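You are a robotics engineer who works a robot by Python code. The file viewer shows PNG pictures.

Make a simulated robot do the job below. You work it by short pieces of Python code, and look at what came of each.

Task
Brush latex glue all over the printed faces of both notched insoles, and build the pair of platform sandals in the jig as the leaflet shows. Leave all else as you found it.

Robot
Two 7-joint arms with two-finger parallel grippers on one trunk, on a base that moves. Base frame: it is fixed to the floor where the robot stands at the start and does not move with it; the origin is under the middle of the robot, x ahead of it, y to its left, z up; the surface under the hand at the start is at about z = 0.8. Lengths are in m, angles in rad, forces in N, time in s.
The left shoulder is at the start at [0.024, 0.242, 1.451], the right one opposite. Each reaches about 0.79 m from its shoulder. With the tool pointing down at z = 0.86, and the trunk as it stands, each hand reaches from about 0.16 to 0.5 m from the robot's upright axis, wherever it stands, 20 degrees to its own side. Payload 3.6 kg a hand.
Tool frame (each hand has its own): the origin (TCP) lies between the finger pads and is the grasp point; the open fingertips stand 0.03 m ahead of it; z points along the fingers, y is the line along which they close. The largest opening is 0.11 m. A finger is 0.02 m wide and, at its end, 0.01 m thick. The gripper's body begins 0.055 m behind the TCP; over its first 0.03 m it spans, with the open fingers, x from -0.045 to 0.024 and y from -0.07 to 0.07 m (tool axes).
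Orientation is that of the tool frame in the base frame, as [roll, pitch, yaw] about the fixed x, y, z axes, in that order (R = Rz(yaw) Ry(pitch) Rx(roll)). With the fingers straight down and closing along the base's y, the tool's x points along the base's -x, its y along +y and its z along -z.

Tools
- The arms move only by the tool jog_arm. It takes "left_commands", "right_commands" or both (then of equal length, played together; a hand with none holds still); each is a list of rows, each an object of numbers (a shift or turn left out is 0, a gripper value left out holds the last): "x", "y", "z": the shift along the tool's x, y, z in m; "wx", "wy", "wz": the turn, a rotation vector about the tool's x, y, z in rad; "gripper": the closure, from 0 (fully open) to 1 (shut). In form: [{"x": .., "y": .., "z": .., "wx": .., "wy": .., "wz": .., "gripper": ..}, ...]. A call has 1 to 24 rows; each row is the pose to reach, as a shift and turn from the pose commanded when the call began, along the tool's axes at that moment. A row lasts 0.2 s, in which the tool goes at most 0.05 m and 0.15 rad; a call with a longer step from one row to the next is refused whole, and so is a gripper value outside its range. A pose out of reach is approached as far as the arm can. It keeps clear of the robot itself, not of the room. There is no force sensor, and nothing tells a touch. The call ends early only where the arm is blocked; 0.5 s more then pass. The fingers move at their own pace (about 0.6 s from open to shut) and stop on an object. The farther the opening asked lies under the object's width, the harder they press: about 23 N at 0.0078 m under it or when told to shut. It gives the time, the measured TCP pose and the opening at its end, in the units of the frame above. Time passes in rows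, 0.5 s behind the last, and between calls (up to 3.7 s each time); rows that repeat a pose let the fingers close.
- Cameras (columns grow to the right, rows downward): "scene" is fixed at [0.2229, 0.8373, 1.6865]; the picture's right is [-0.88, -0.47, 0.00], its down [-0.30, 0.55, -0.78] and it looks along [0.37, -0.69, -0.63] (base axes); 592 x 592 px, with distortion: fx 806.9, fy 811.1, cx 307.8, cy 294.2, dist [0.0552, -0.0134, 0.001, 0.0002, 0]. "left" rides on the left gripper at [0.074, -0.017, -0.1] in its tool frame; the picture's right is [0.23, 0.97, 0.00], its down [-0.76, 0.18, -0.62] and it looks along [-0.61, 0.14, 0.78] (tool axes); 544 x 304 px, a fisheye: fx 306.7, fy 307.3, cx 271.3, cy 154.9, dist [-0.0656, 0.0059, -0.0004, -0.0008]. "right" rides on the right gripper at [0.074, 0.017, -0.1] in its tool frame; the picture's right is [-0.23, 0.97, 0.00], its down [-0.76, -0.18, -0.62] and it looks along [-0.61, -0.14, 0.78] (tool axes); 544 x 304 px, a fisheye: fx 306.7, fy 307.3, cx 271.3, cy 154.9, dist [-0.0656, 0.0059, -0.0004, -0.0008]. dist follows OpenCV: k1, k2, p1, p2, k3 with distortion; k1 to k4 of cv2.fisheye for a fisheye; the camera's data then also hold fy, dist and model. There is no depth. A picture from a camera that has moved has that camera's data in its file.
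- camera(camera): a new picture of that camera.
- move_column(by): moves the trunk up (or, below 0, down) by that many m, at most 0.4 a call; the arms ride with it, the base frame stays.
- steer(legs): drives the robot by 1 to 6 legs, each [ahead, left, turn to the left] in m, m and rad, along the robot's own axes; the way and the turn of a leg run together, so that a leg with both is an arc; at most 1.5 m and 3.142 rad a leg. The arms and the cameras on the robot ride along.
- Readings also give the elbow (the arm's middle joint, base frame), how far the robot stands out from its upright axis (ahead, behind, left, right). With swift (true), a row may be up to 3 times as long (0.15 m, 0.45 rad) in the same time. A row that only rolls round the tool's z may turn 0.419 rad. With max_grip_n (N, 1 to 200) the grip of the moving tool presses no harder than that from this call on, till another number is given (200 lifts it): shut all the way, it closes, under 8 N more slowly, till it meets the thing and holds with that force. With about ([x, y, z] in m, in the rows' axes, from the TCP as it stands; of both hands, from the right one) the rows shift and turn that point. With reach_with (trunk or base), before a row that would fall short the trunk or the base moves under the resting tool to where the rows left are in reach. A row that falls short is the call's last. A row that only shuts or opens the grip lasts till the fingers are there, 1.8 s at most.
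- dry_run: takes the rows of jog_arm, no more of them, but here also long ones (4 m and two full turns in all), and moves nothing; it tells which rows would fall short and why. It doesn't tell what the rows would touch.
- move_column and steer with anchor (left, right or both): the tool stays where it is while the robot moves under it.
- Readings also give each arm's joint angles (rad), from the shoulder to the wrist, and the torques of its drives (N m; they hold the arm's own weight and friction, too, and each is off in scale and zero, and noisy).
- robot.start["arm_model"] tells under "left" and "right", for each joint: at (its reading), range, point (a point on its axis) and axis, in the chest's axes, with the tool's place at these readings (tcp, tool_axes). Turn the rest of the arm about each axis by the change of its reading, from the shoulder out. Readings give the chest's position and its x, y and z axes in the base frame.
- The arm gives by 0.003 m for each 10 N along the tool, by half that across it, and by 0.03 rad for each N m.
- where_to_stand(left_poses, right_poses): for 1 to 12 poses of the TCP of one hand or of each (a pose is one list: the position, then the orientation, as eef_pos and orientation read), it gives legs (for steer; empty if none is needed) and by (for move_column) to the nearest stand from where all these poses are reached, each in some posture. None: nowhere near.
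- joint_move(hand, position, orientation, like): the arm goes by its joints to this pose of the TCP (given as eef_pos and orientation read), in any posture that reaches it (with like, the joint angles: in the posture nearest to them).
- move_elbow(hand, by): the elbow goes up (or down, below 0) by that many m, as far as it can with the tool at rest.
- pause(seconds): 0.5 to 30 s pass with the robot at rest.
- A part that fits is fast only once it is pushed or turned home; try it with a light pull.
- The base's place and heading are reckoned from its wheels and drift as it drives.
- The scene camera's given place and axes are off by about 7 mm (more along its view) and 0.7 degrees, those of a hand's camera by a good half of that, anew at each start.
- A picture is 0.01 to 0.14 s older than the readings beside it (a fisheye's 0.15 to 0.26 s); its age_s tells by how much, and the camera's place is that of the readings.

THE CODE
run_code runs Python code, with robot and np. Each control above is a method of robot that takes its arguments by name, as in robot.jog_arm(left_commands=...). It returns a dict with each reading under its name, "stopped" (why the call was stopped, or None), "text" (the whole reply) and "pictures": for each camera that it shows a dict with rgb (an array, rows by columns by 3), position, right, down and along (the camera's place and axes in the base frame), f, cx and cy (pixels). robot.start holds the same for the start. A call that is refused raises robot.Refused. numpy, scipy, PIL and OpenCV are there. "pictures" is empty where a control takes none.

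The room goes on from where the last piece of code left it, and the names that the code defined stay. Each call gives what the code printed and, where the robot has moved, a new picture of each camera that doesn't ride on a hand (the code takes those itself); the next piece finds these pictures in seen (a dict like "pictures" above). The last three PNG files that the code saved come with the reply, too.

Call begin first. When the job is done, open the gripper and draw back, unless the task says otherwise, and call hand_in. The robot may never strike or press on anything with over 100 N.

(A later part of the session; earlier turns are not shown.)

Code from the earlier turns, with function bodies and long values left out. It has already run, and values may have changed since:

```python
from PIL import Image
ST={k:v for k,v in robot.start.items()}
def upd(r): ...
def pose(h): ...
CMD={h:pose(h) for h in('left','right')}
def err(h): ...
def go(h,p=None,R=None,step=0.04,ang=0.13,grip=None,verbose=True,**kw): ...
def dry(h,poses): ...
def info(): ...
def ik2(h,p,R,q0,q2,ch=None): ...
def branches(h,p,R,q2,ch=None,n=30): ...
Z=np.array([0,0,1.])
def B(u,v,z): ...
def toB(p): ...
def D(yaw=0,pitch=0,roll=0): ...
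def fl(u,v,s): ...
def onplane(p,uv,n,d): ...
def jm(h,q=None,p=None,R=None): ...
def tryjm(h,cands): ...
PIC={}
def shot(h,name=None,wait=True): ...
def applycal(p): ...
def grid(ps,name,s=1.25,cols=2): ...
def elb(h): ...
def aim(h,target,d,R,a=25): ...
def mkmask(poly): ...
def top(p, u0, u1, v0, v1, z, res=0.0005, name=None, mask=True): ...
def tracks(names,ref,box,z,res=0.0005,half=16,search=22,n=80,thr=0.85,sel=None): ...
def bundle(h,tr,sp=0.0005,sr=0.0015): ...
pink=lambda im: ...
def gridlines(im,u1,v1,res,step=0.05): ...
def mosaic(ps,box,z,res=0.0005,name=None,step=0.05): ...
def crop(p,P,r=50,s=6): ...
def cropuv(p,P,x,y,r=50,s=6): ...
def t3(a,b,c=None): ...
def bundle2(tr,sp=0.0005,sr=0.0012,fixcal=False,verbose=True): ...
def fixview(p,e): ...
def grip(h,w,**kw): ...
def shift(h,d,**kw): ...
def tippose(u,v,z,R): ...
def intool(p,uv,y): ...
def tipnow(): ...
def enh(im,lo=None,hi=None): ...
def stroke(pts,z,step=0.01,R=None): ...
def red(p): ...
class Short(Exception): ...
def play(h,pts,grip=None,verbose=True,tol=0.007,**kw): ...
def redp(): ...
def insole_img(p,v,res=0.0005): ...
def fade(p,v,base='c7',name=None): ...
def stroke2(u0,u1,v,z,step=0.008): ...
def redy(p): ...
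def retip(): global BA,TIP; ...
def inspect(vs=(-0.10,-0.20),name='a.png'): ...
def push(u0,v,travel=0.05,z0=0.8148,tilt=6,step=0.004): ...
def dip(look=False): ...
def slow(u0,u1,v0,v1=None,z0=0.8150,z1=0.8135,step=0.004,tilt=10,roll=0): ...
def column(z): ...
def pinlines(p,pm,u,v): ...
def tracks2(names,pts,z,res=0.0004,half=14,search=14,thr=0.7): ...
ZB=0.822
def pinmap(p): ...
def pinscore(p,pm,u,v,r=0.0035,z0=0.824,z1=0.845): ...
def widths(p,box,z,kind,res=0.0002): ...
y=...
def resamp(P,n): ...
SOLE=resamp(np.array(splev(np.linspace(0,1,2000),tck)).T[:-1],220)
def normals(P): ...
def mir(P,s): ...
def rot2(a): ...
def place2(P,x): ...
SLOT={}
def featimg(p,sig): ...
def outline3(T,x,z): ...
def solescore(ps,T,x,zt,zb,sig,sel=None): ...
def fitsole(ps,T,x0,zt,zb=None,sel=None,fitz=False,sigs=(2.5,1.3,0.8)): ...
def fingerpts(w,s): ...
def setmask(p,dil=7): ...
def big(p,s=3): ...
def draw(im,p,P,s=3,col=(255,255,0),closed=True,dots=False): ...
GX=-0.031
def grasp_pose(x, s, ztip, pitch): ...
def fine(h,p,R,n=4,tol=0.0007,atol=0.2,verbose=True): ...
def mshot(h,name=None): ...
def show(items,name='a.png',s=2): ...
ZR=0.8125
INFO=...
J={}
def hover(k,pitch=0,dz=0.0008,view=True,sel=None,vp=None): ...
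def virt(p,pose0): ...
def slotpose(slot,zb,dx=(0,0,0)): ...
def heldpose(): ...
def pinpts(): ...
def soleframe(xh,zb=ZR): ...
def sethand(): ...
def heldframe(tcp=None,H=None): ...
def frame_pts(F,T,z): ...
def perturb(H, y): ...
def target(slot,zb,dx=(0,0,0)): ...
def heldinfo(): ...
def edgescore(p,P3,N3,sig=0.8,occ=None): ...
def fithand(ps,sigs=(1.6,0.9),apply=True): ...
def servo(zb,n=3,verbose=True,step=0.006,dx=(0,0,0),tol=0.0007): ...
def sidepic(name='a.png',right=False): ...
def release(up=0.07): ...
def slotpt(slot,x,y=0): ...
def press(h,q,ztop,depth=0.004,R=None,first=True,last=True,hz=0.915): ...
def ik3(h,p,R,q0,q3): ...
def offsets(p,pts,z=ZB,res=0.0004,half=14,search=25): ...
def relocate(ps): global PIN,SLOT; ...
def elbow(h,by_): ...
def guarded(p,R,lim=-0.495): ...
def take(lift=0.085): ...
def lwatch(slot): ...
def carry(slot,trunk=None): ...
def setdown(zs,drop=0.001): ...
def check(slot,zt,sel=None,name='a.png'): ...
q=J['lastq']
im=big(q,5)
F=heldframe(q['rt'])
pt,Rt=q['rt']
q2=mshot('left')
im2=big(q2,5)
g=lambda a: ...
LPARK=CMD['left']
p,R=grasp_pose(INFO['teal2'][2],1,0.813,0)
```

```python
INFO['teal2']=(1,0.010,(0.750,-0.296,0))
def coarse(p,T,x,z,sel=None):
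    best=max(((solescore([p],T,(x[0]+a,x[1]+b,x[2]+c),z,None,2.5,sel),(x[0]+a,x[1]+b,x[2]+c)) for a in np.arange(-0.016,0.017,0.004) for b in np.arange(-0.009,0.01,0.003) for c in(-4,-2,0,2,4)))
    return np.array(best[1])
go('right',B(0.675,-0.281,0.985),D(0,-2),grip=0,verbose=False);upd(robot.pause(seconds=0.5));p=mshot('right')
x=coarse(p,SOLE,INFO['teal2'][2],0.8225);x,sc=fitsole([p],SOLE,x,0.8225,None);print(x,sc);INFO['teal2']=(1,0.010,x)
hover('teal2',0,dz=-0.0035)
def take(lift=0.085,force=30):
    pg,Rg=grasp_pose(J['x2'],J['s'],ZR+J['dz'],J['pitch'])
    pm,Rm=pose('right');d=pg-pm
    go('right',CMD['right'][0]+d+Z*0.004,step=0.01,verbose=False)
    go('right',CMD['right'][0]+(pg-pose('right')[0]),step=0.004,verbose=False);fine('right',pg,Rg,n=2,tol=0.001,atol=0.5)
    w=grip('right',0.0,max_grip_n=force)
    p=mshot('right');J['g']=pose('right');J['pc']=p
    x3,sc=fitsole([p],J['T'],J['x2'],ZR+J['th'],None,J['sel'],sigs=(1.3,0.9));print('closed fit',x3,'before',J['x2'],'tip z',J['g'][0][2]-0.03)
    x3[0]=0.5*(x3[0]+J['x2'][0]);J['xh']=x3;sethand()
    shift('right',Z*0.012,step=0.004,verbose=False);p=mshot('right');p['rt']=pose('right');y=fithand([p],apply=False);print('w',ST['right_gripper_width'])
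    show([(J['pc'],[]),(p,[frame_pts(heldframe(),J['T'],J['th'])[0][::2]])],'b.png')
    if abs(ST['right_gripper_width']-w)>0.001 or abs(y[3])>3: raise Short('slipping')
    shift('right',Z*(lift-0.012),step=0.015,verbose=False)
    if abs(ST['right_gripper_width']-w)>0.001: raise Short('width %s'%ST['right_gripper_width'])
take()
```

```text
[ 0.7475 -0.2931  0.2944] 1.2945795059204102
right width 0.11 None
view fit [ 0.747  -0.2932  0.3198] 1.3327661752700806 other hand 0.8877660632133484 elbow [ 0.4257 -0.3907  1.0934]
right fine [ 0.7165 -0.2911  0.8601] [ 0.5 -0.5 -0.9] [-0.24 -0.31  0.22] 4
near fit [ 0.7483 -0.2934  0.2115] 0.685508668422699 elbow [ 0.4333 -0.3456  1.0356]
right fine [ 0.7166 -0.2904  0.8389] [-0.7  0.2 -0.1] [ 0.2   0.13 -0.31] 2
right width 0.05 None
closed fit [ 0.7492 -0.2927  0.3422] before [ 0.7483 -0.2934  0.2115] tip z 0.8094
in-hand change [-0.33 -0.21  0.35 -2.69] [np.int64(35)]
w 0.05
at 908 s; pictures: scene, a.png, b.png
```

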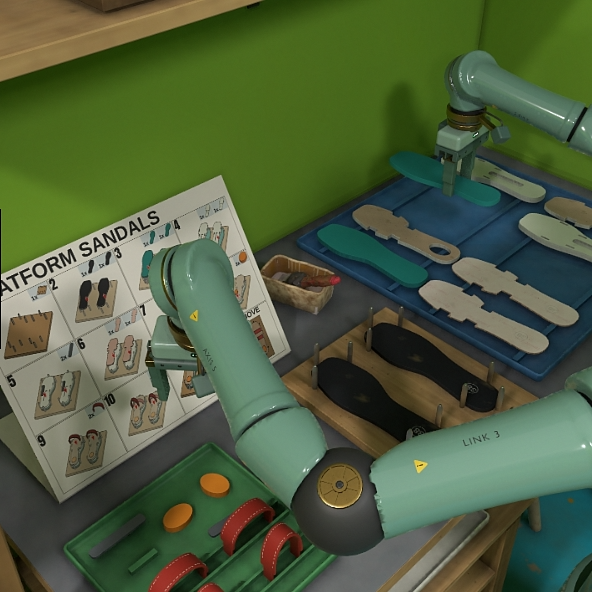

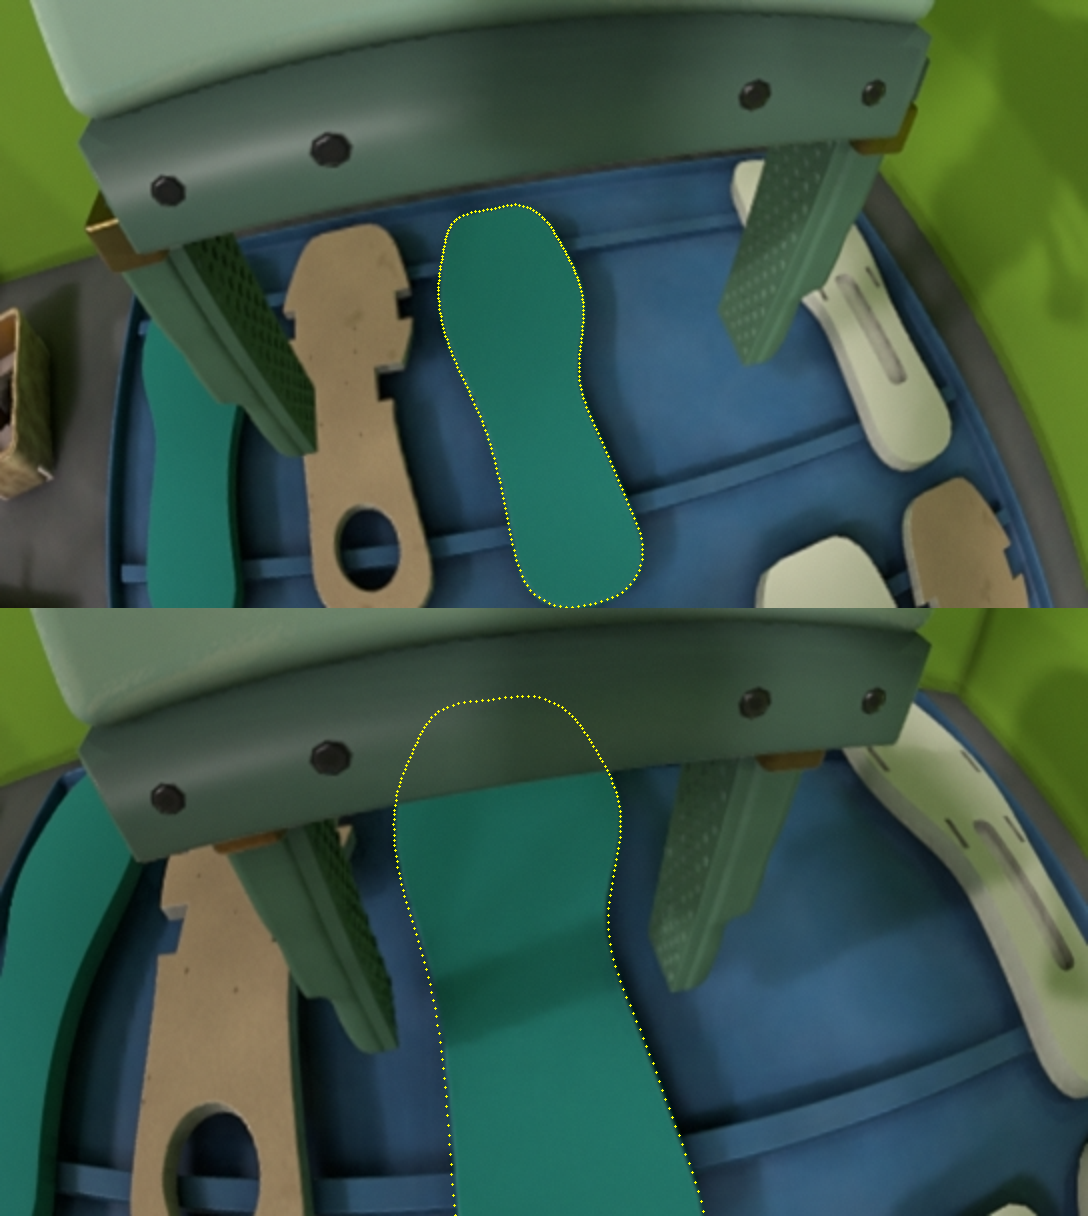

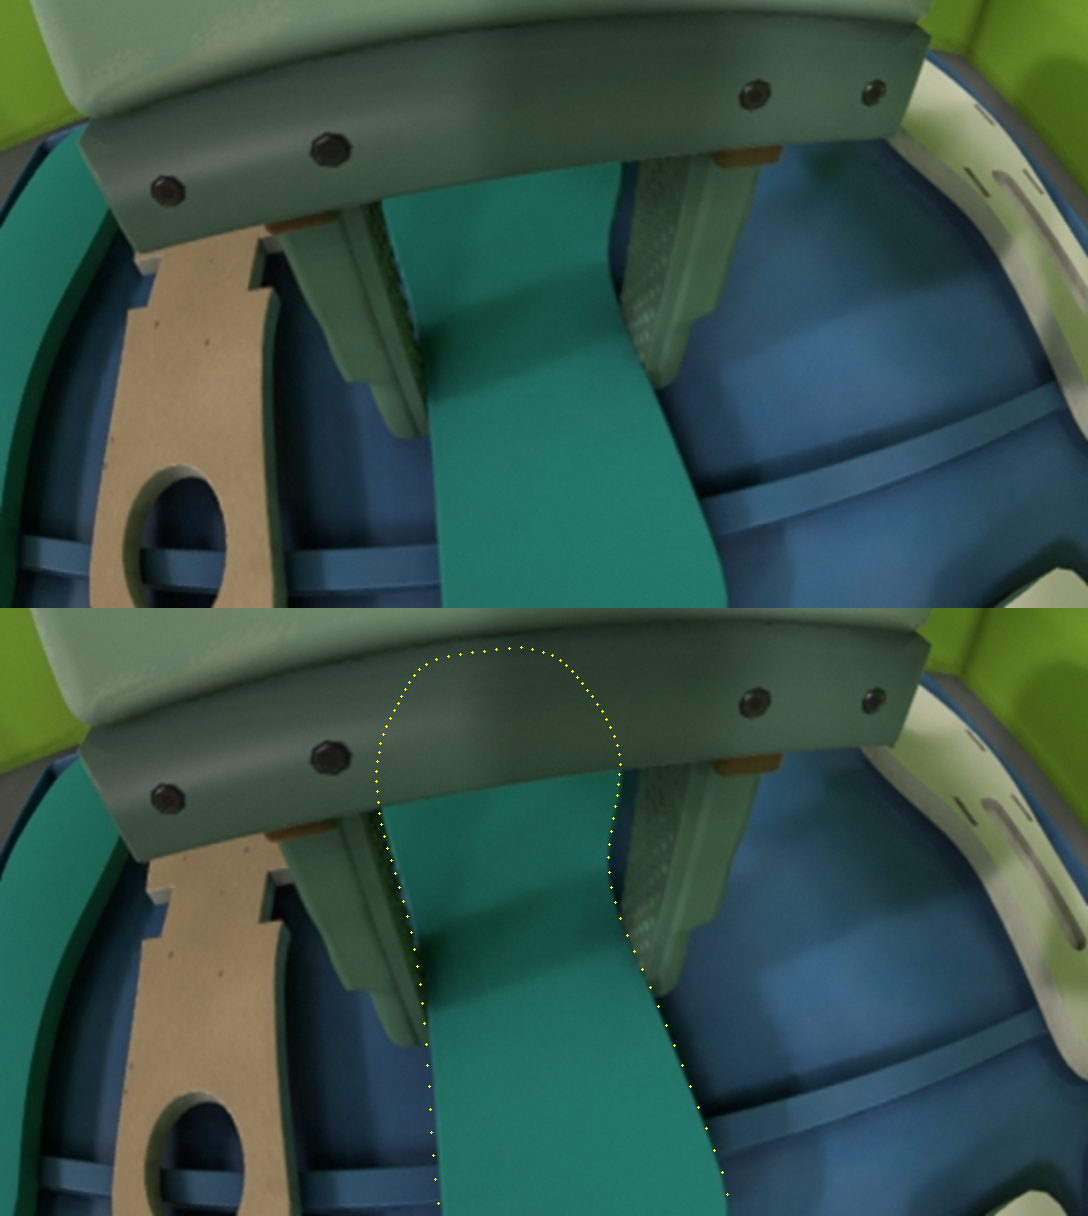

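```python
carry('L')
def tq(h='right'): return np.array(ST[h+'_joint torques'])
servo(0.874);servo(0.860,n=1,step=0.004)
q=mshot('left');q['rt']=pose('right');y=fithand([q],apply=False)
if abs(y[3])<1.5:
    servo(0.840,n=1)
    for i in range(6):
        shift('right',-Z*0.002,verbose=False,tol=0.01);print(np.round(heldinfo(),4),np.round(toB(err('right')[0])*1000,1),tq())
        if heldinfo()[2]<0.8335: break
q=sidepic('b.png');fithand([q],apply=False)
```

```text
in-hand change [ 0.44 -2.09  0.2  -0.88] [np.int64(193)]
in-hand change [0.63 1.15 0.15 1.19] [np.int64(33)]
[ 0.4928  0.1879  0.8798 -0.7354 -0.865  -0.5291] [1.36, -0.278, -1.321, 1.248, 1.892, -2.222, 2.269]
held [ 0.4953  0.1892  0.8737 -1.0943 -0.0106  0.1668] slot [ 0.4953  0.1888 -1.0955] arm err [-2.   0.3 -2.2]
held [ 0.4946  0.1887  0.8604 -1.3808  0.2179  0.1503] slot [ 0.4953  0.1888 -1.0955] arm err [-3.4 -0.2 -1.7]
in-hand change [ 0.23 -1.52  0.09  0.56] [np.int64(193)]
held [ 0.495   0.189   0.8389 -1.0859 -0.0402 -0.2438] slot [ 0.4953  0.1888 -1.0955] arm err [-4.7 -0.2 -3.1]
[ 0.4956  0.1894  0.8382 -1.0848 -0.2158 -0.2886] [-4.2  0.3 -1.9] [16.62 -1.14  6.17  2.24 -1.01 -0.86 -0.31]
[ 0.4961  0.1896  0.8356 -1.0848 -0.3301 -0.2803] [-3.8  0.4 -2.6] [16.28 -1.43  5.84  2.29 -0.81 -0.67 -0.28]
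[ 0.4957  0.1897  0.8351 -1.0275 -0.3301 -0.2803] [-4.2  0.5 -1.1] [16.71 -0.43  5.93  1.74 -0.95 -0.82 -0.22]
[ 0.4962  0.1896  0.8342 -0.741  -0.2729 -0.2844] [-3.6  0.3  0. ] [16.29 -0.32  5.52  0.88 -0.94 -0.98 -0.27]
[ 0.4963  0.1896  0.834  -0.741  -0.2729 -0.2844] [-3.5  0.3  1.8] [13.74 -0.09  4.37  0.12 -1.14 -0.71 -0.3 ]
[ 0.4956  0.1889  0.8319 -0.8579 -0.0361 -0.1866] [-4.1 -0.4  1.9] [13.43 -0.85  3.74  0.34 -0.84 -0.52 -0.19]
in-hand change [ 0.34  0.66 -0.2  -2.75] [np.int64(188)]
at 924 s; pictures: scene, a.png, b.png
```

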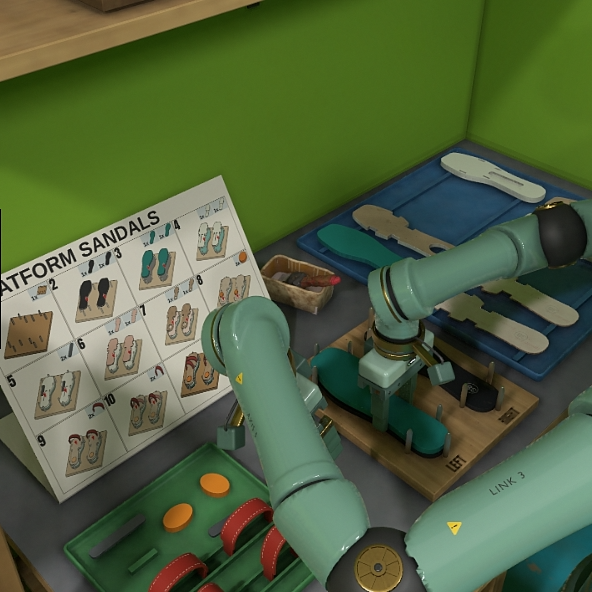

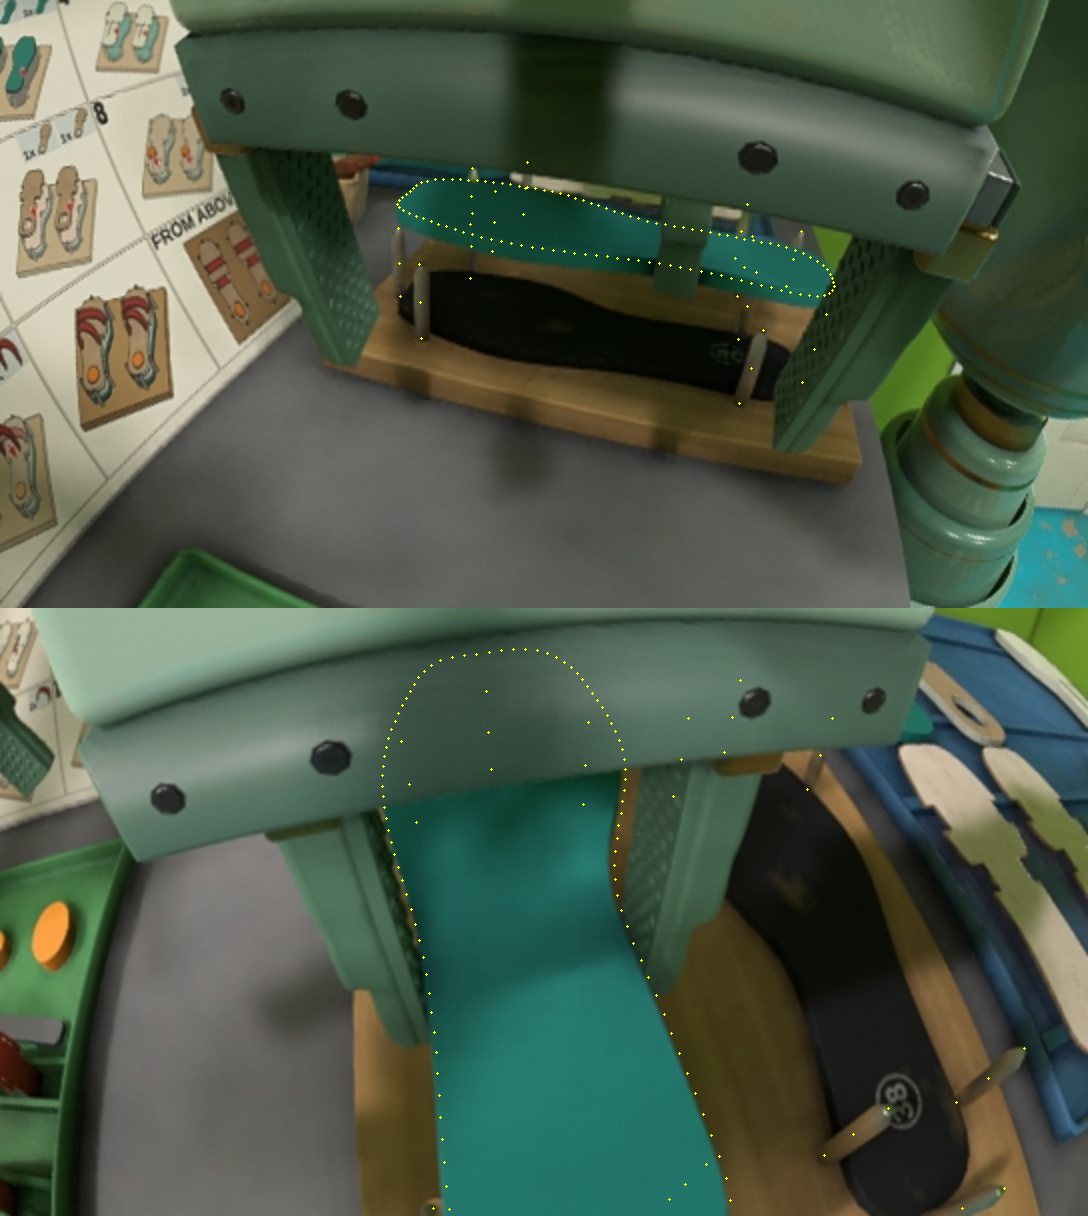

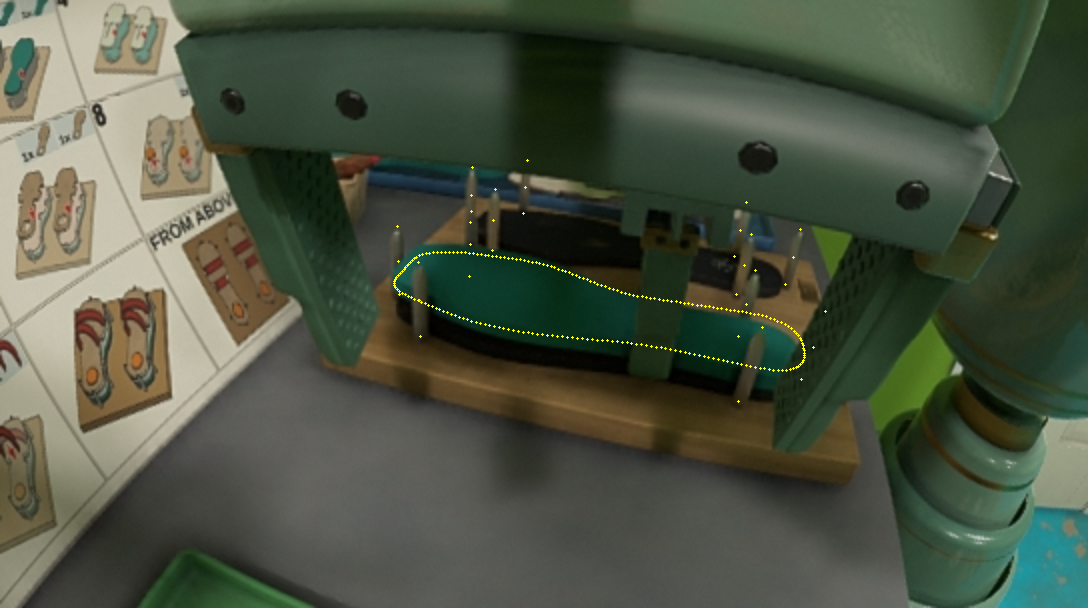

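```python
q0=q
release();q1=mshot('left')
def zoomside(qs,outs,name='a.png'):
    ims=[]
    for q,o in zip(qs,outs):
        im=big(q,5)
        for P,c in o: draw(im,q,P,5,c,dots=True)
        ims.append(im[560:1060,900:2100])
    Image.fromarray((255*(np.vstack(ims)/255.)**0.6).astype(np.uint8)).save(name)
o=[(outline3(SOLE,SLOT['L'],z)[0][::4],c) for z,c in((0.822,(255,0,0)),(0.828,(0,255,255)),(0.838,(255,255,0)))]
zoomside([q0,q1],[o,o])
print(fitsole([q1],SOLE,SLOT['L'],0.838,None,None,True,sigs=(1.3,0.8)))
```

```text
right width 0.0657 None
(array([ 0.4966,  0.1888, -1.4165,  0.8379]), np.float64(1.1297872066497803))
at 927 s; pictures: scene, a.png
```

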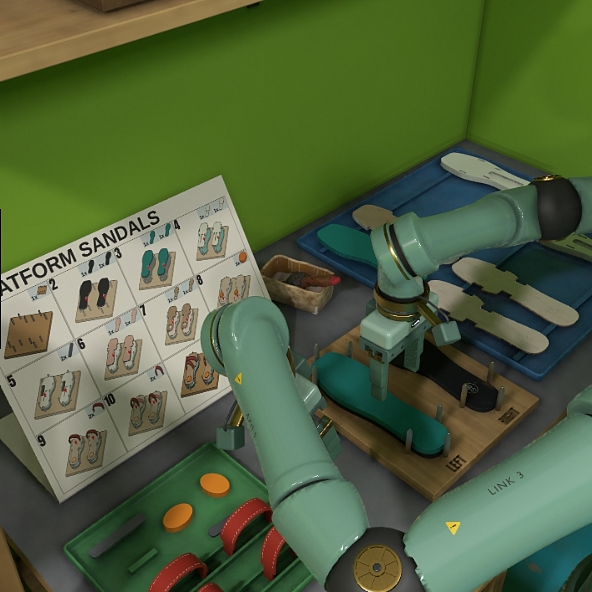

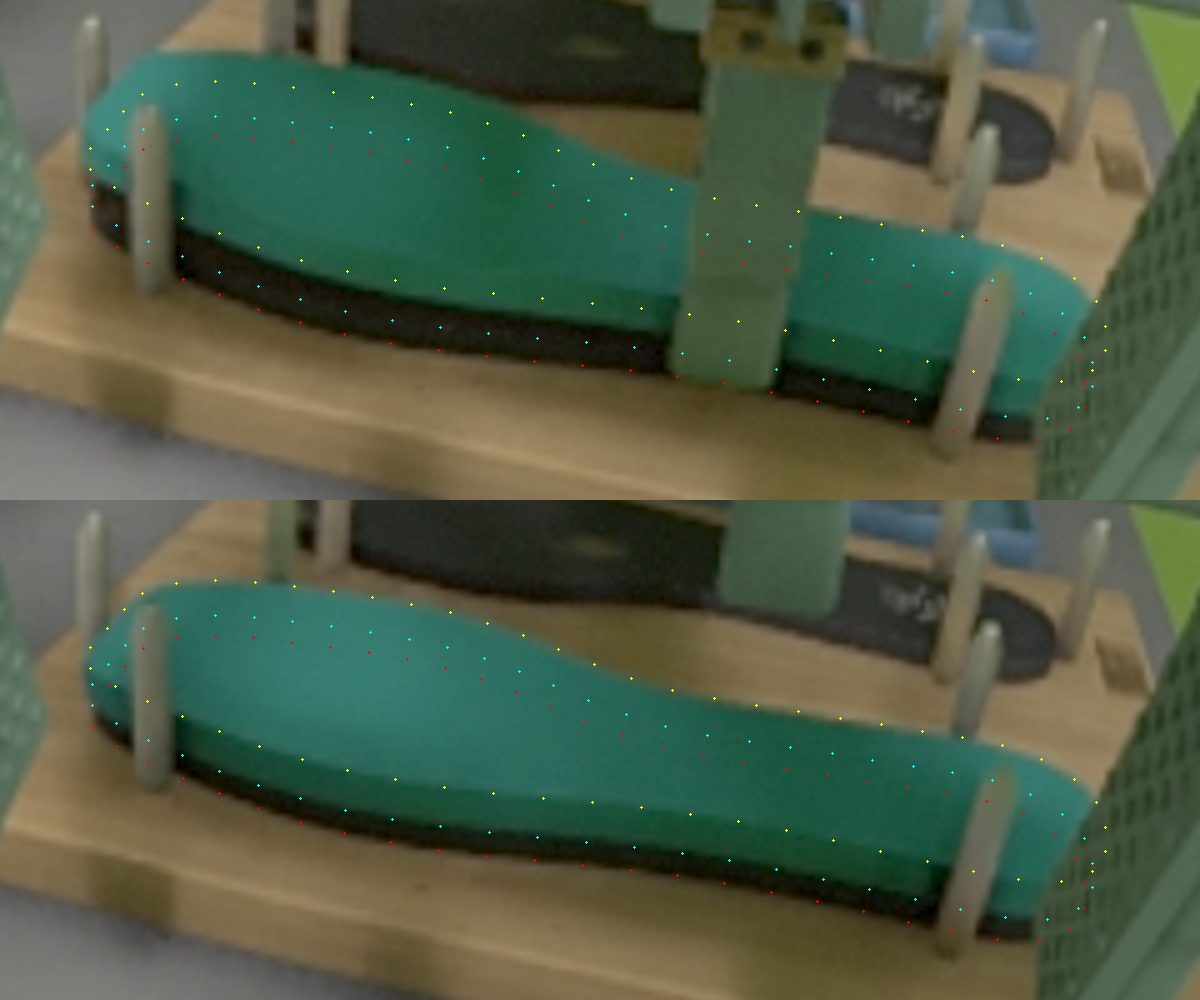

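```python
def take(lift=0.085,force=30):
    pg,Rg=grasp_pose(J['x2'],J['s'],ZR+J['dz'],J['pitch'])
    pm,Rm=pose('right');d=pg-pm
    go('right',CMD['right'][0]+d+Z*0.004,step=0.01,verbose=False)
    go('right',CMD['right'][0]+(pg-pose('right')[0]),step=0.004,verbose=False);fine('right',pg,Rg,n=2,tol=0.001,atol=0.5,verbose=False)
    w=grip('right',0.0,max_grip_n=force)
    p=mshot('right');J['g']=pose('right');J['pc']=p
    x3,sc=fitsole([p],J['T'],J['x2'],ZR+J['th'],None,J['sel'],sigs=(1.3,0.9));print('closed fit',x3,'before',J['x2'],'view',J['x'],'tip z',round(J['g'][0][2]-0.03,4))
    x3[0]=(x3[0]+J['x2'][0]+J['x'][0])/3;J['xh']=x3;sethand()
    shift('right',Z*0.012,step=0.004,verbose=False)
    if abs(ST['right_gripper_width']-w)>0.001: raise Short('slipping')
    shift('right',Z*(lift-0.012),step=0.015,verbose=False)
    if abs(ST['right_gripper_width']-w)>0.001: raise Short('width %s'%ST['right_gripper_width'])
def setdown(zs,drop=0.005):
    servo(0.874);servo(max(0.860,zs+drop+0.002),n=1,step=0.004)
    q=mshot('left');q['rt']=pose('right');y=fithand([q],apply=False)
    if abs(y[3])>1.8: show([(q,[frame_pts(heldframe(),J['T'],J['th'])[0][::2]])]);raise Short('tilted at the pins')
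    servo(zs+drop,n=0,step=0.005)
    q=mshot('left');q['rt']=pose('right');fithand([q],apply=False)
    release();J['lastq']=q
def sidecheck(slot,zs,name='a.png',sel=None):
    s=1 if slot=='L' else -1;T=mir(SOLE,s);q1=mshot('left')
    x,sc=fitsole([q1],T,SLOT[slot],zs[-1],None,sel,True,sigs=(1.3,0.8));print('side fit',x,'slot',SLOT[slot])
    o=[(outline3(T,SLOT[slot],z)[0][::5],c) for z,c in((0.822,(255,0,0)),(zs[0],(0,255,255)),(zs[-1],(255,255,0)))]
    zoomside([J['lastq'],q1],[o,o],name)
go('left',*LPARK,verbose=False)
press('right',slotpt('L',-0.01,0.003),0.838)
go('right',B(0.58,-0.05,0.97),D(0,0),grip=0,verbose=False)
hover('teal1',0,dz=-0.0035);take();carry('R')
```

```text
press: tip z 0.838 expected 0.838 give mm 4.0
right width 0.11 None
view fit [ 0.7566 -0.1     0.9033] 1.4676575660705566 other hand 0.9500901699066162 elbow [ 0.4703 -0.2596  1.1008]
right fine [ 0.7256 -0.1024  0.8602] [-0.   0.9 -0.8] [-0.04 -0.11  0.44] 4
near fit [ 0.7565 -0.1001  0.8616] 0.6877239346504211 elbow [ 0.4634 -0.2254  1.0554]
right width 0.0497 None
closed fit [ 0.7573 -0.098   0.653 ] before [ 0.7565 -0.1001  0.8616] view [ 0.7566 -0.1     0.9033] tip z 0.8099
in-hand change [ 0.55 -0.1   0.12  0.25] [np.int64(193)]
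in-hand change [-0.25 -1.72  0.46 -0.29] [np.int64(41)]
[ 0.4912  0.0664  0.8806 -0.6646  0.3872 -0.2876] [1.318, 0.15, -1.319, 1.785, 2.037, -2.304, 2.571]
at 957 s; pictures: scene, a.png
```

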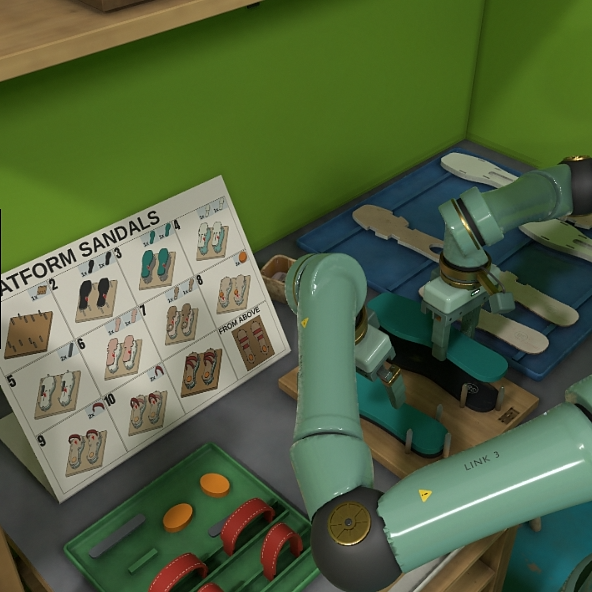

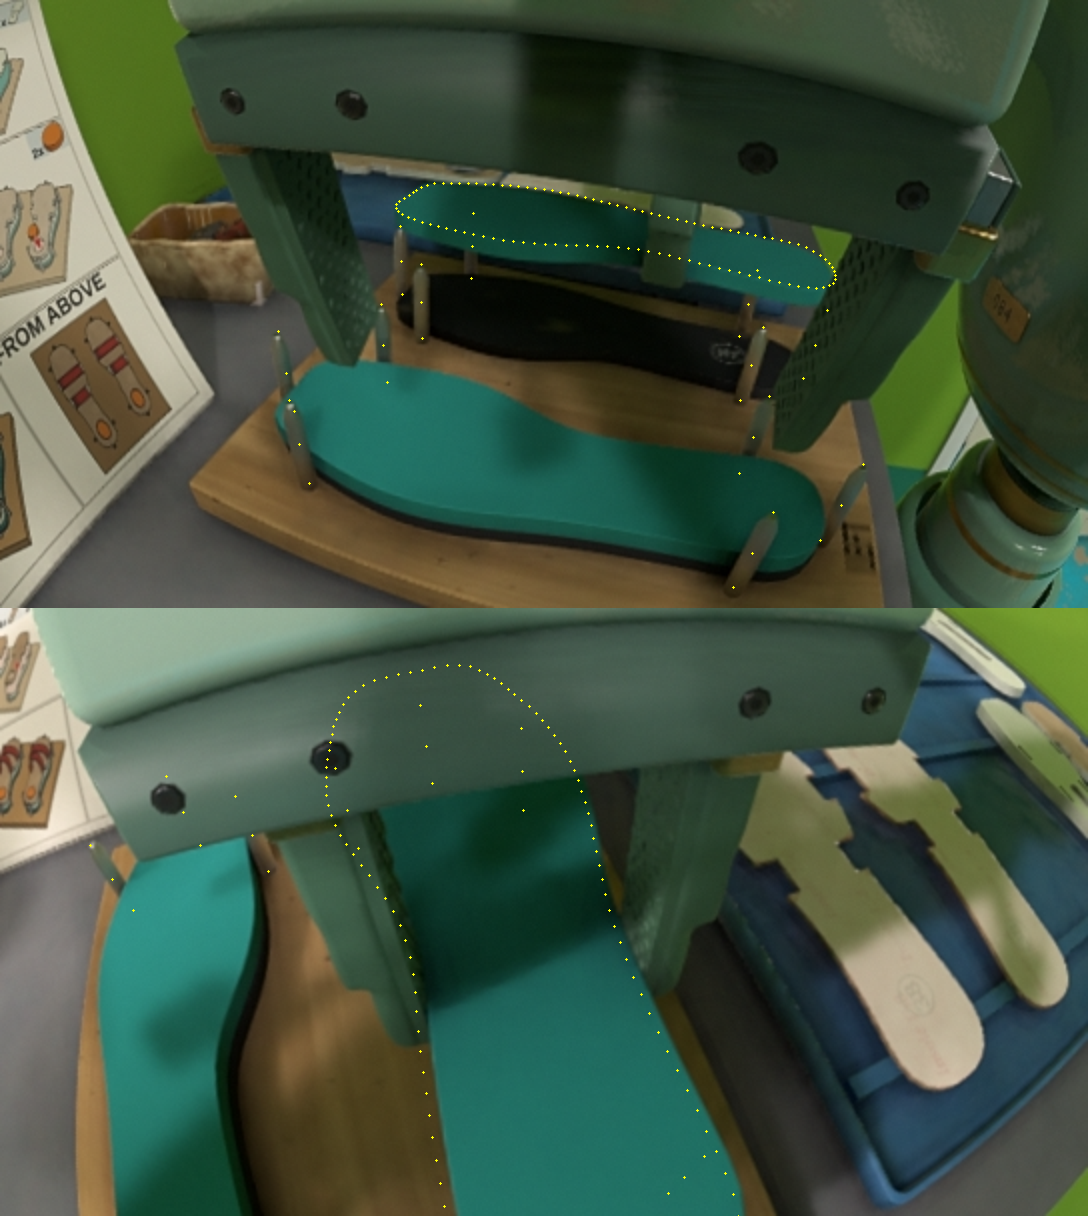

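```python
def gripcheck():
    H=J['H'];g=H[0]+H[1].apply([GX,0.0028*J['s'],0]);ax=H[1].apply([1,0,0]);print('grip point in tool',np.round(g*1000,1),'yaw in tool',round(np.degrees(np.arctan2(ax[1],-ax[0])),2));return g
gripcheck()
r_=mshot('right');r_['rt']=pose('right');y=fithand([r_],apply=False);J['H']=perturb(J['H'],y*[0,1,1,0]);gripcheck()
setdown(0.828);sidecheck('R',(0.828,0.838))
```

```text
grip point in tool [-0.3  2.3 27.4] yaw in tool 4.33
in-hand change [-0.26 -1.73  0.46 -0.28] [np.int64(41)]
grip point in tool [-0.4  0.6 27.4] yaw in tool 4.79
held [ 0.4934  0.0661  0.8744 -1.0615 -0.1017  0.0875] slot [ 0.4933  0.066  -1.0562] arm err [-2.1  0.5 -0.9]
held [ 0.4928  0.0664  0.8594 -0.9467 -0.015  -0.2609] slot [ 0.4933  0.066  -1.0562] arm err [-1.   0.9  0. ]
in-hand change [-0.07  0.86 -0.25 -0.07] [np.int64(191)]
held [ 0.4925  0.0663  0.832  -0.8896  0.2932  0.1781] slot [ 0.4933  0.066  -1.0562] arm err [-1.8  1.  -1. ]
in-hand change [ 0.16  1.09  0.04 -0.52] [np.int64(189)]
right width 0.066 None
side fit [ 0.4933  0.0669 -0.9607  0.8384] slot [ 0.4933  0.066  -1.0562]
at 965 s; pictures: scene, a.png
```

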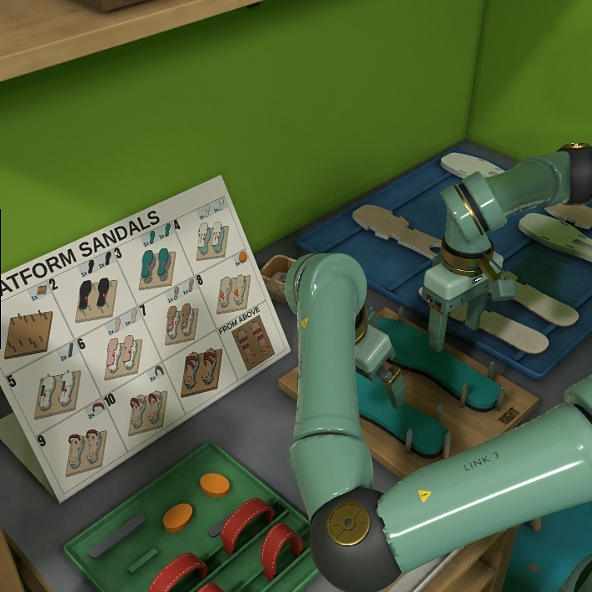

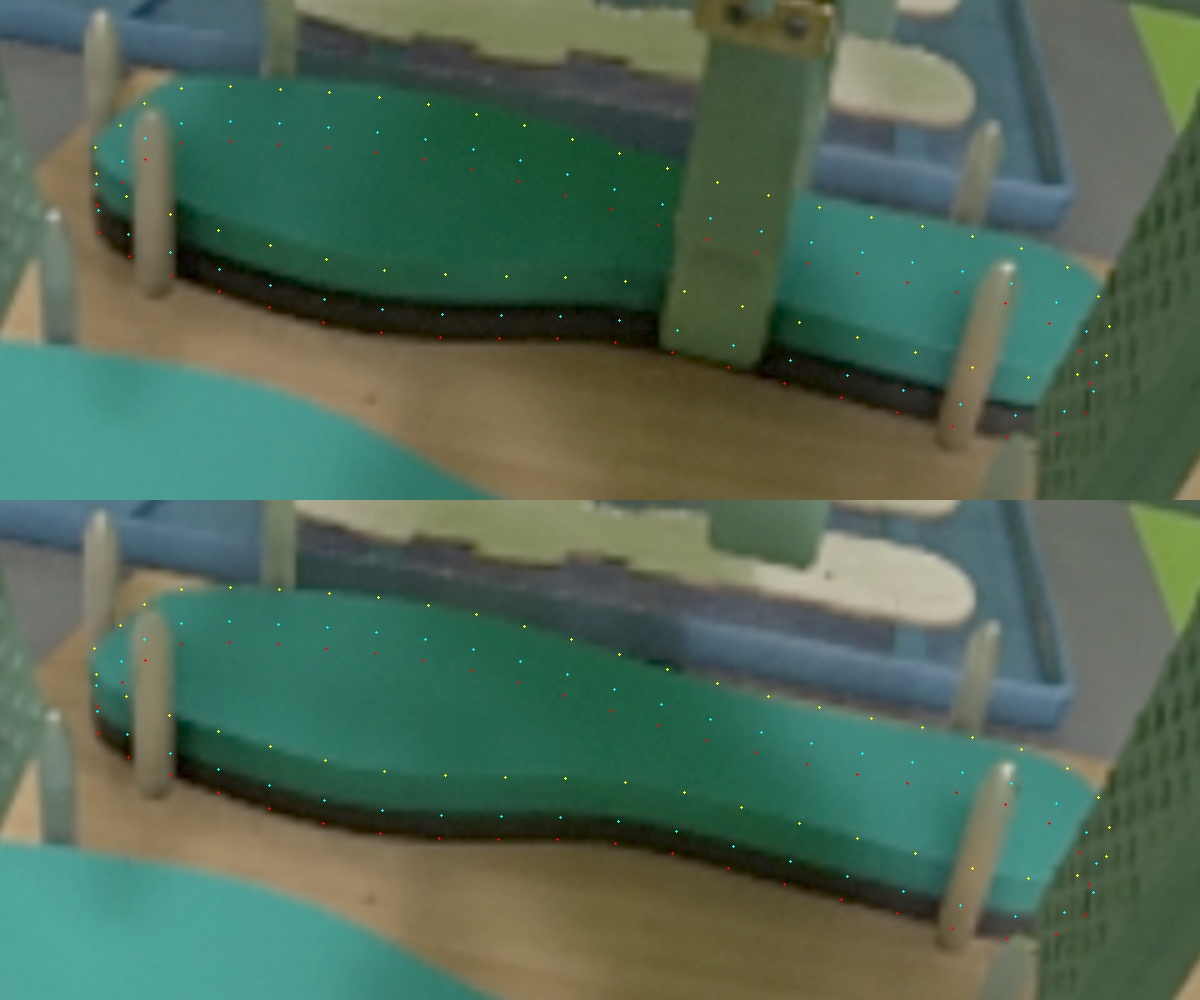

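```python
def centre_hand():
    H=J['H'];g=H[0]+H[1].apply([GX,0.0028*J['s'],0]);ax=H[1].apply([1,0,0]);yaw=np.degrees(np.arctan2(ax[1],-ax[0]))
    print('in hand: side offset mm',round(g[1]*1000,1),'yaw',round(yaw,2))
    J['H']=perturb(H,[0,-0.8*g[1],0.5*(-4.6*J['s']-yaw),0])
go('left',*LPARK,verbose=False)
press('right',slotpt('R',-0.01,0.003),0.838)
go('right',B(0.48,-0.08,0.97),D(0,0),grip=0,verbose=False);column(1.25);print(elb('right'))
vp=(B(0.445,-0.37,0.97),D(0,-5))
guarded(*vp);print(elb('right'),ST['right_joint angles'],ST['stands out'])
hover('white2',0,dz=-0.0025,vp=vp)
```

```text
press: tip z 0.8386 expected 0.838 give mm 4.6
[ 0.3877 -0.3433  1.0916]
elbow [ 0.2458 -0.4947  1.1107] [0.443, 1.086, -0.407, 2.135, 2.073, -2.325, 1.67]
elbow [ 0.2067 -0.4995  1.0919] [0.183, 1.038, -0.049, 2.047, 2.133, -2.485, 1.55]
[ 0.2067 -0.4995  1.0919] [0.183, 1.038, -0.049, 2.047, 2.133, -2.485, 1.55] [0.627, 0.327, 0.527, 0.587]
right width 0.1101 None
view fit [ 0.5016 -0.3968 -0.0614] 1.8296765089035034 other hand 1.1900439262390137 elbow [ 0.2093 -0.4964  1.091 ]
right fine [ 0.4709 -0.3945  0.8617] [ 0.3 -0.5 -0.3] [ 0.1  -0.05 -0.43] 4
near fit [ 0.5026 -0.3971  0.0948] 1.1413588523864746 elbow [ 0.1855 -0.4377  1.0112]
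at 988 s; pictures: scene, a.png
```

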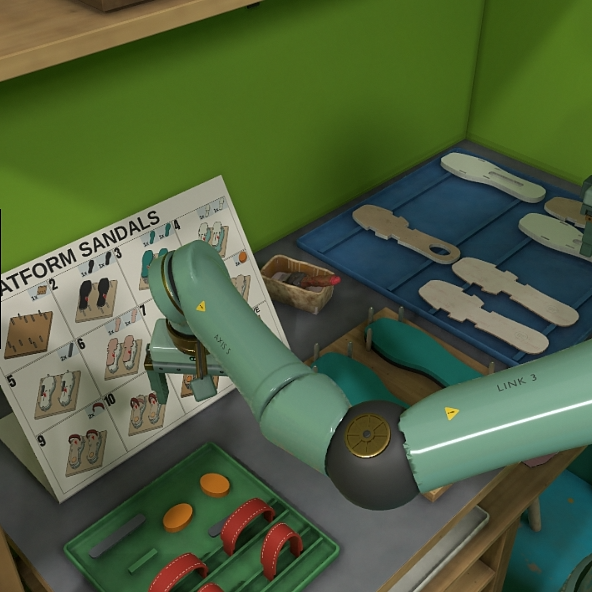

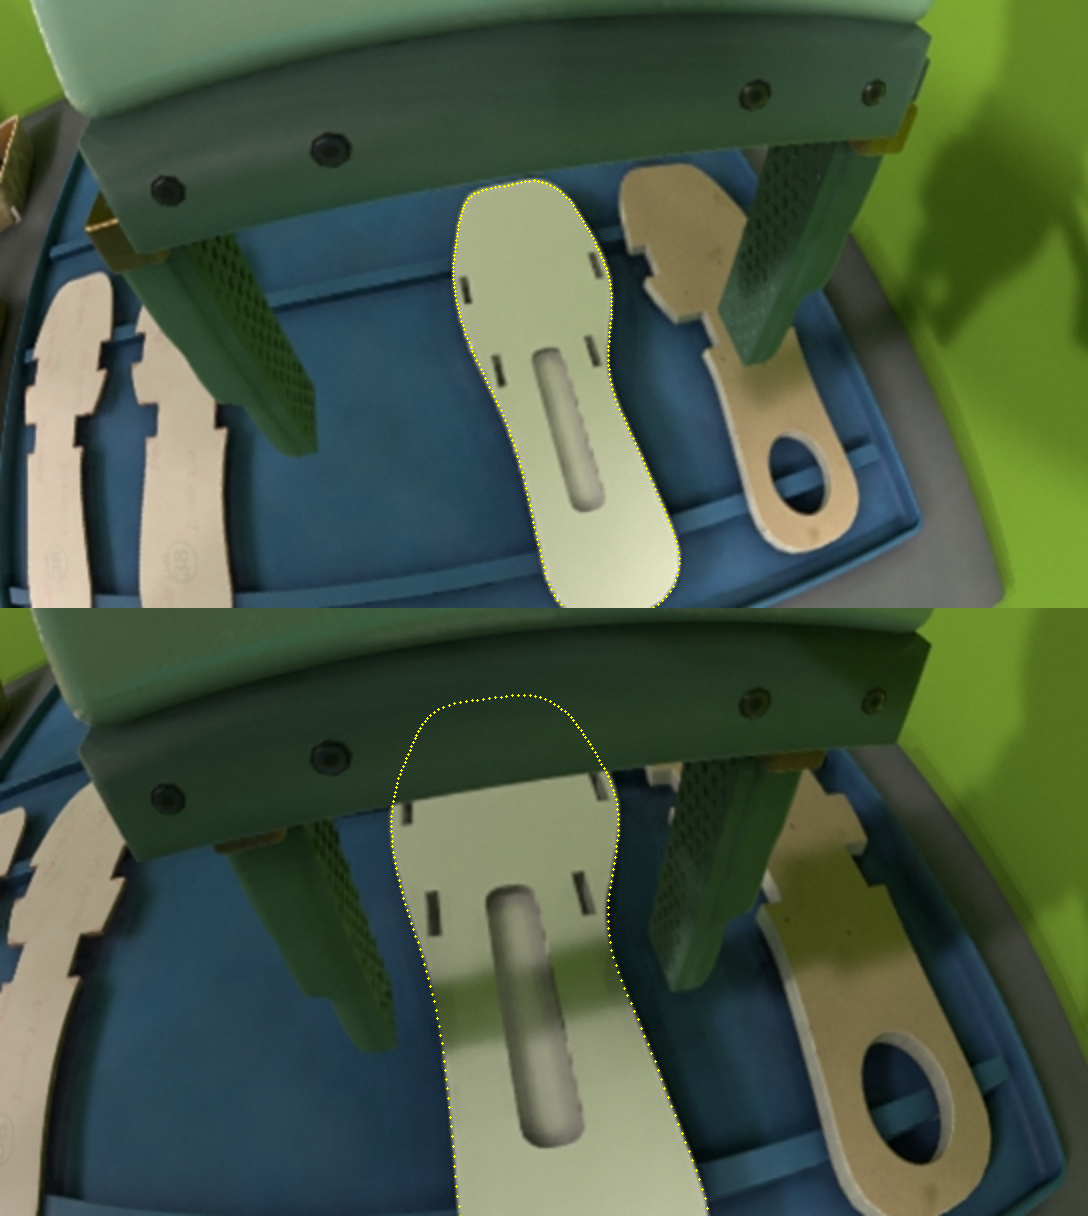

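```python
PIC['w2']=mshot('right');PIC['w2']['x']=J['x2']
take();centre_hand()
def carry(slot,trunk=None):
    J['slot']=slot;p,R=target(slot,0.882)
    pm=CMD['right'][0];go('right',np.r_[pm[:2],max(pm[2],p[2]+0.025)],verbose=False)
    go('right',B(0.50,-0.10,p[2]+0.025),R,verbose=False)
    if trunk: column(trunk)
    if elb('right')[2]<1.07: elbow('right',1.09-elb('right')[2])
    go('left',*lwatch(slot),verbose=False)
    t=dry('right',[(p+Z*0.025,R),(p-Z*0.05,R)])
    if not t.startswith('every'): raise Short(t)
    go('right',p+Z*0.025,R,verbose=False);go('right',p,R,step=0.0125,verbose=False)
    q=mshot('left');q['rt']=pose('right');r_=mshot('right');r_['rt']=pose('right')
    y=fithand([q],apply=False,sigs=(3,1.6,0.9));J['H']=perturb(J['H'],y*[0,0,0,1 if abs(y[3])>1 else 0]);fithand([r_],apply=False)
    show([(a,[frame_pts(heldframe(),J['T'],J['th'])[0][::2],pinpts()]) for a in(q,r_)]);print(heldinfo(),ST['right_joint angles'])
carry('L',1.19)
```

```text
right width 0.0503 None
closed fit [ 0.5042 -0.3984 -0.18  ] before [ 0.5026 -0.3971  0.0948] view [ 0.5016 -0.3968 -0.0614] tip z 0.8107
in hand: side offset mm 0.0 yaw -4.76
elbow [ 0.4221 -0.3801  1.0935] [1.323, 0.665, -1.312, 1.984, 2.014, -2.1, 2.026]
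in-hand change [-0.12  0.75  0.25 -0.19] [np.int64(186)]
in-hand change [-0.6   0.91  0.04 -1.32] [np.int64(26)]
[ 0.4954  0.1895  0.8822 -1.3044  0.4146  0.1492] [1.368, -0.272, -1.438, 1.162, 1.847, -2.007, 2.112]
at 1005 s; pictures: scene, a.png
```

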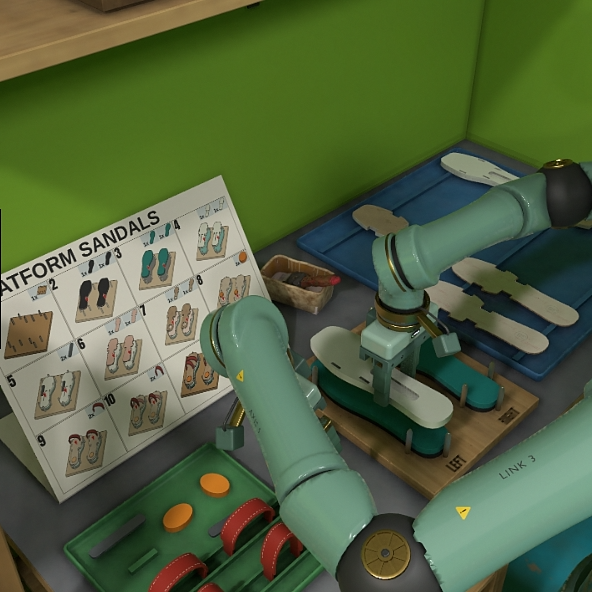

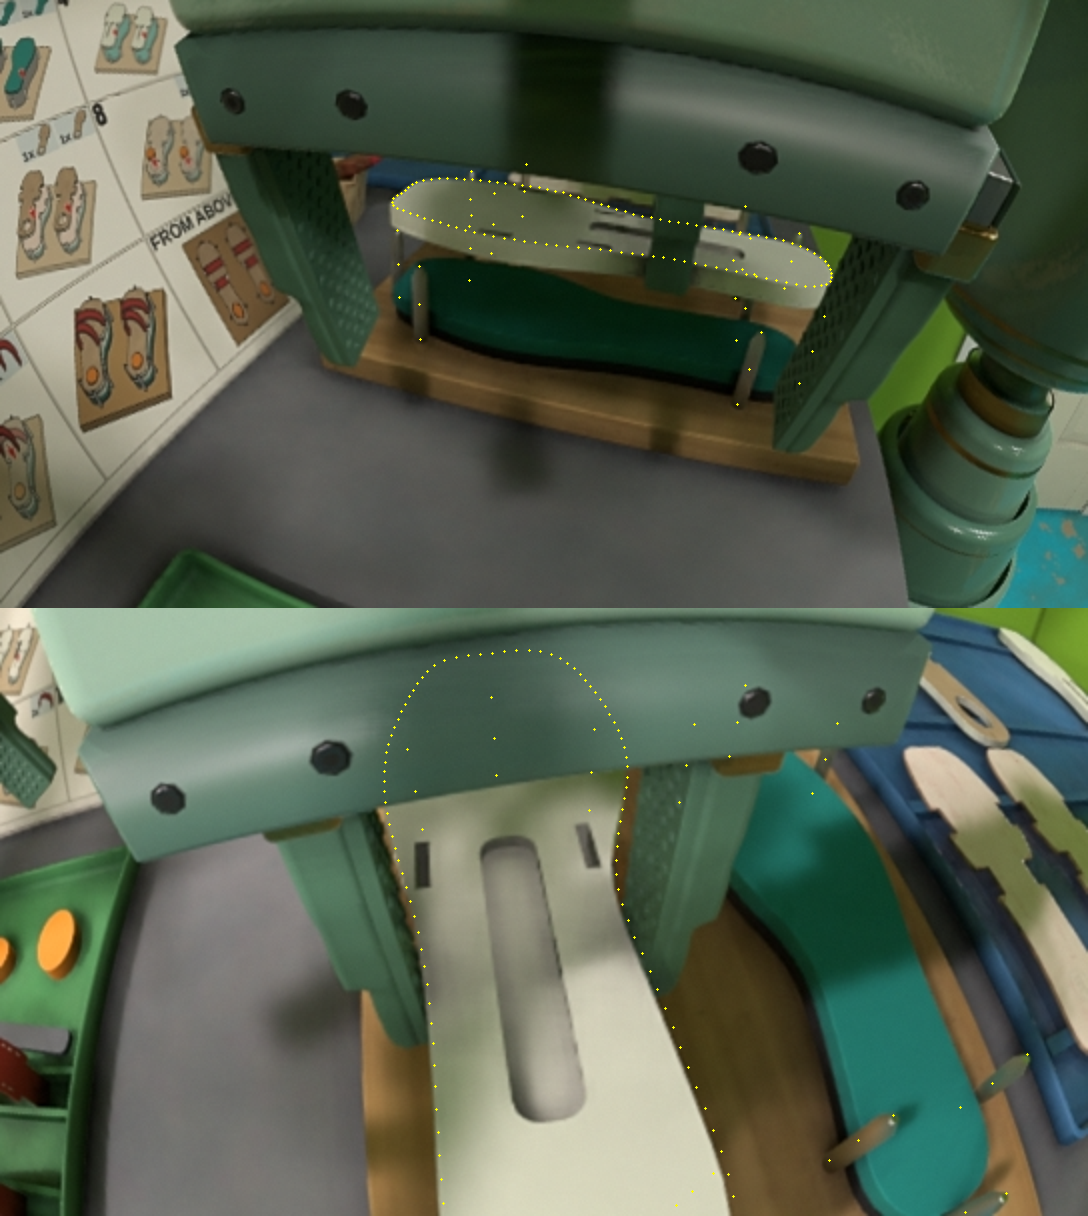

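```python
J['H']=perturb(J['H'],[0,0.0007,0,0])
setdown(0.838,0.004);sidecheck('L',(0.838,0.850))
```

```text
held [ 0.4942  0.1866  0.8743 -1.3617  0.2957  0.1014] slot [ 0.4953  0.1888 -1.0955] arm err [-0.3 -0.9 -0.2]
held [ 0.4951  0.1883  0.8609 -0.9606  0.      0.    ] slot [ 0.4953  0.1888 -1.0955] arm err [-0.6  0.2  0.7]
in-hand change [-0.31  0.75  0.19 -0.02] [np.int64(195)]
held [ 0.4958  0.19    0.8423 -0.9606 -0.0093 -0.1142] slot [ 0.4953  0.1888 -1.0955] arm err [-0.   1.3  0.9]
in-hand change [ 0.34 -1.14  0.26 -0.05] [np.int64(192)]
right width 0.0661 None
side fit [ 0.4963  0.1887 -0.6835  0.8521] slot [ 0.4953  0.1888 -1.0955]
at 1014 s; pictures: scene, a.png
```

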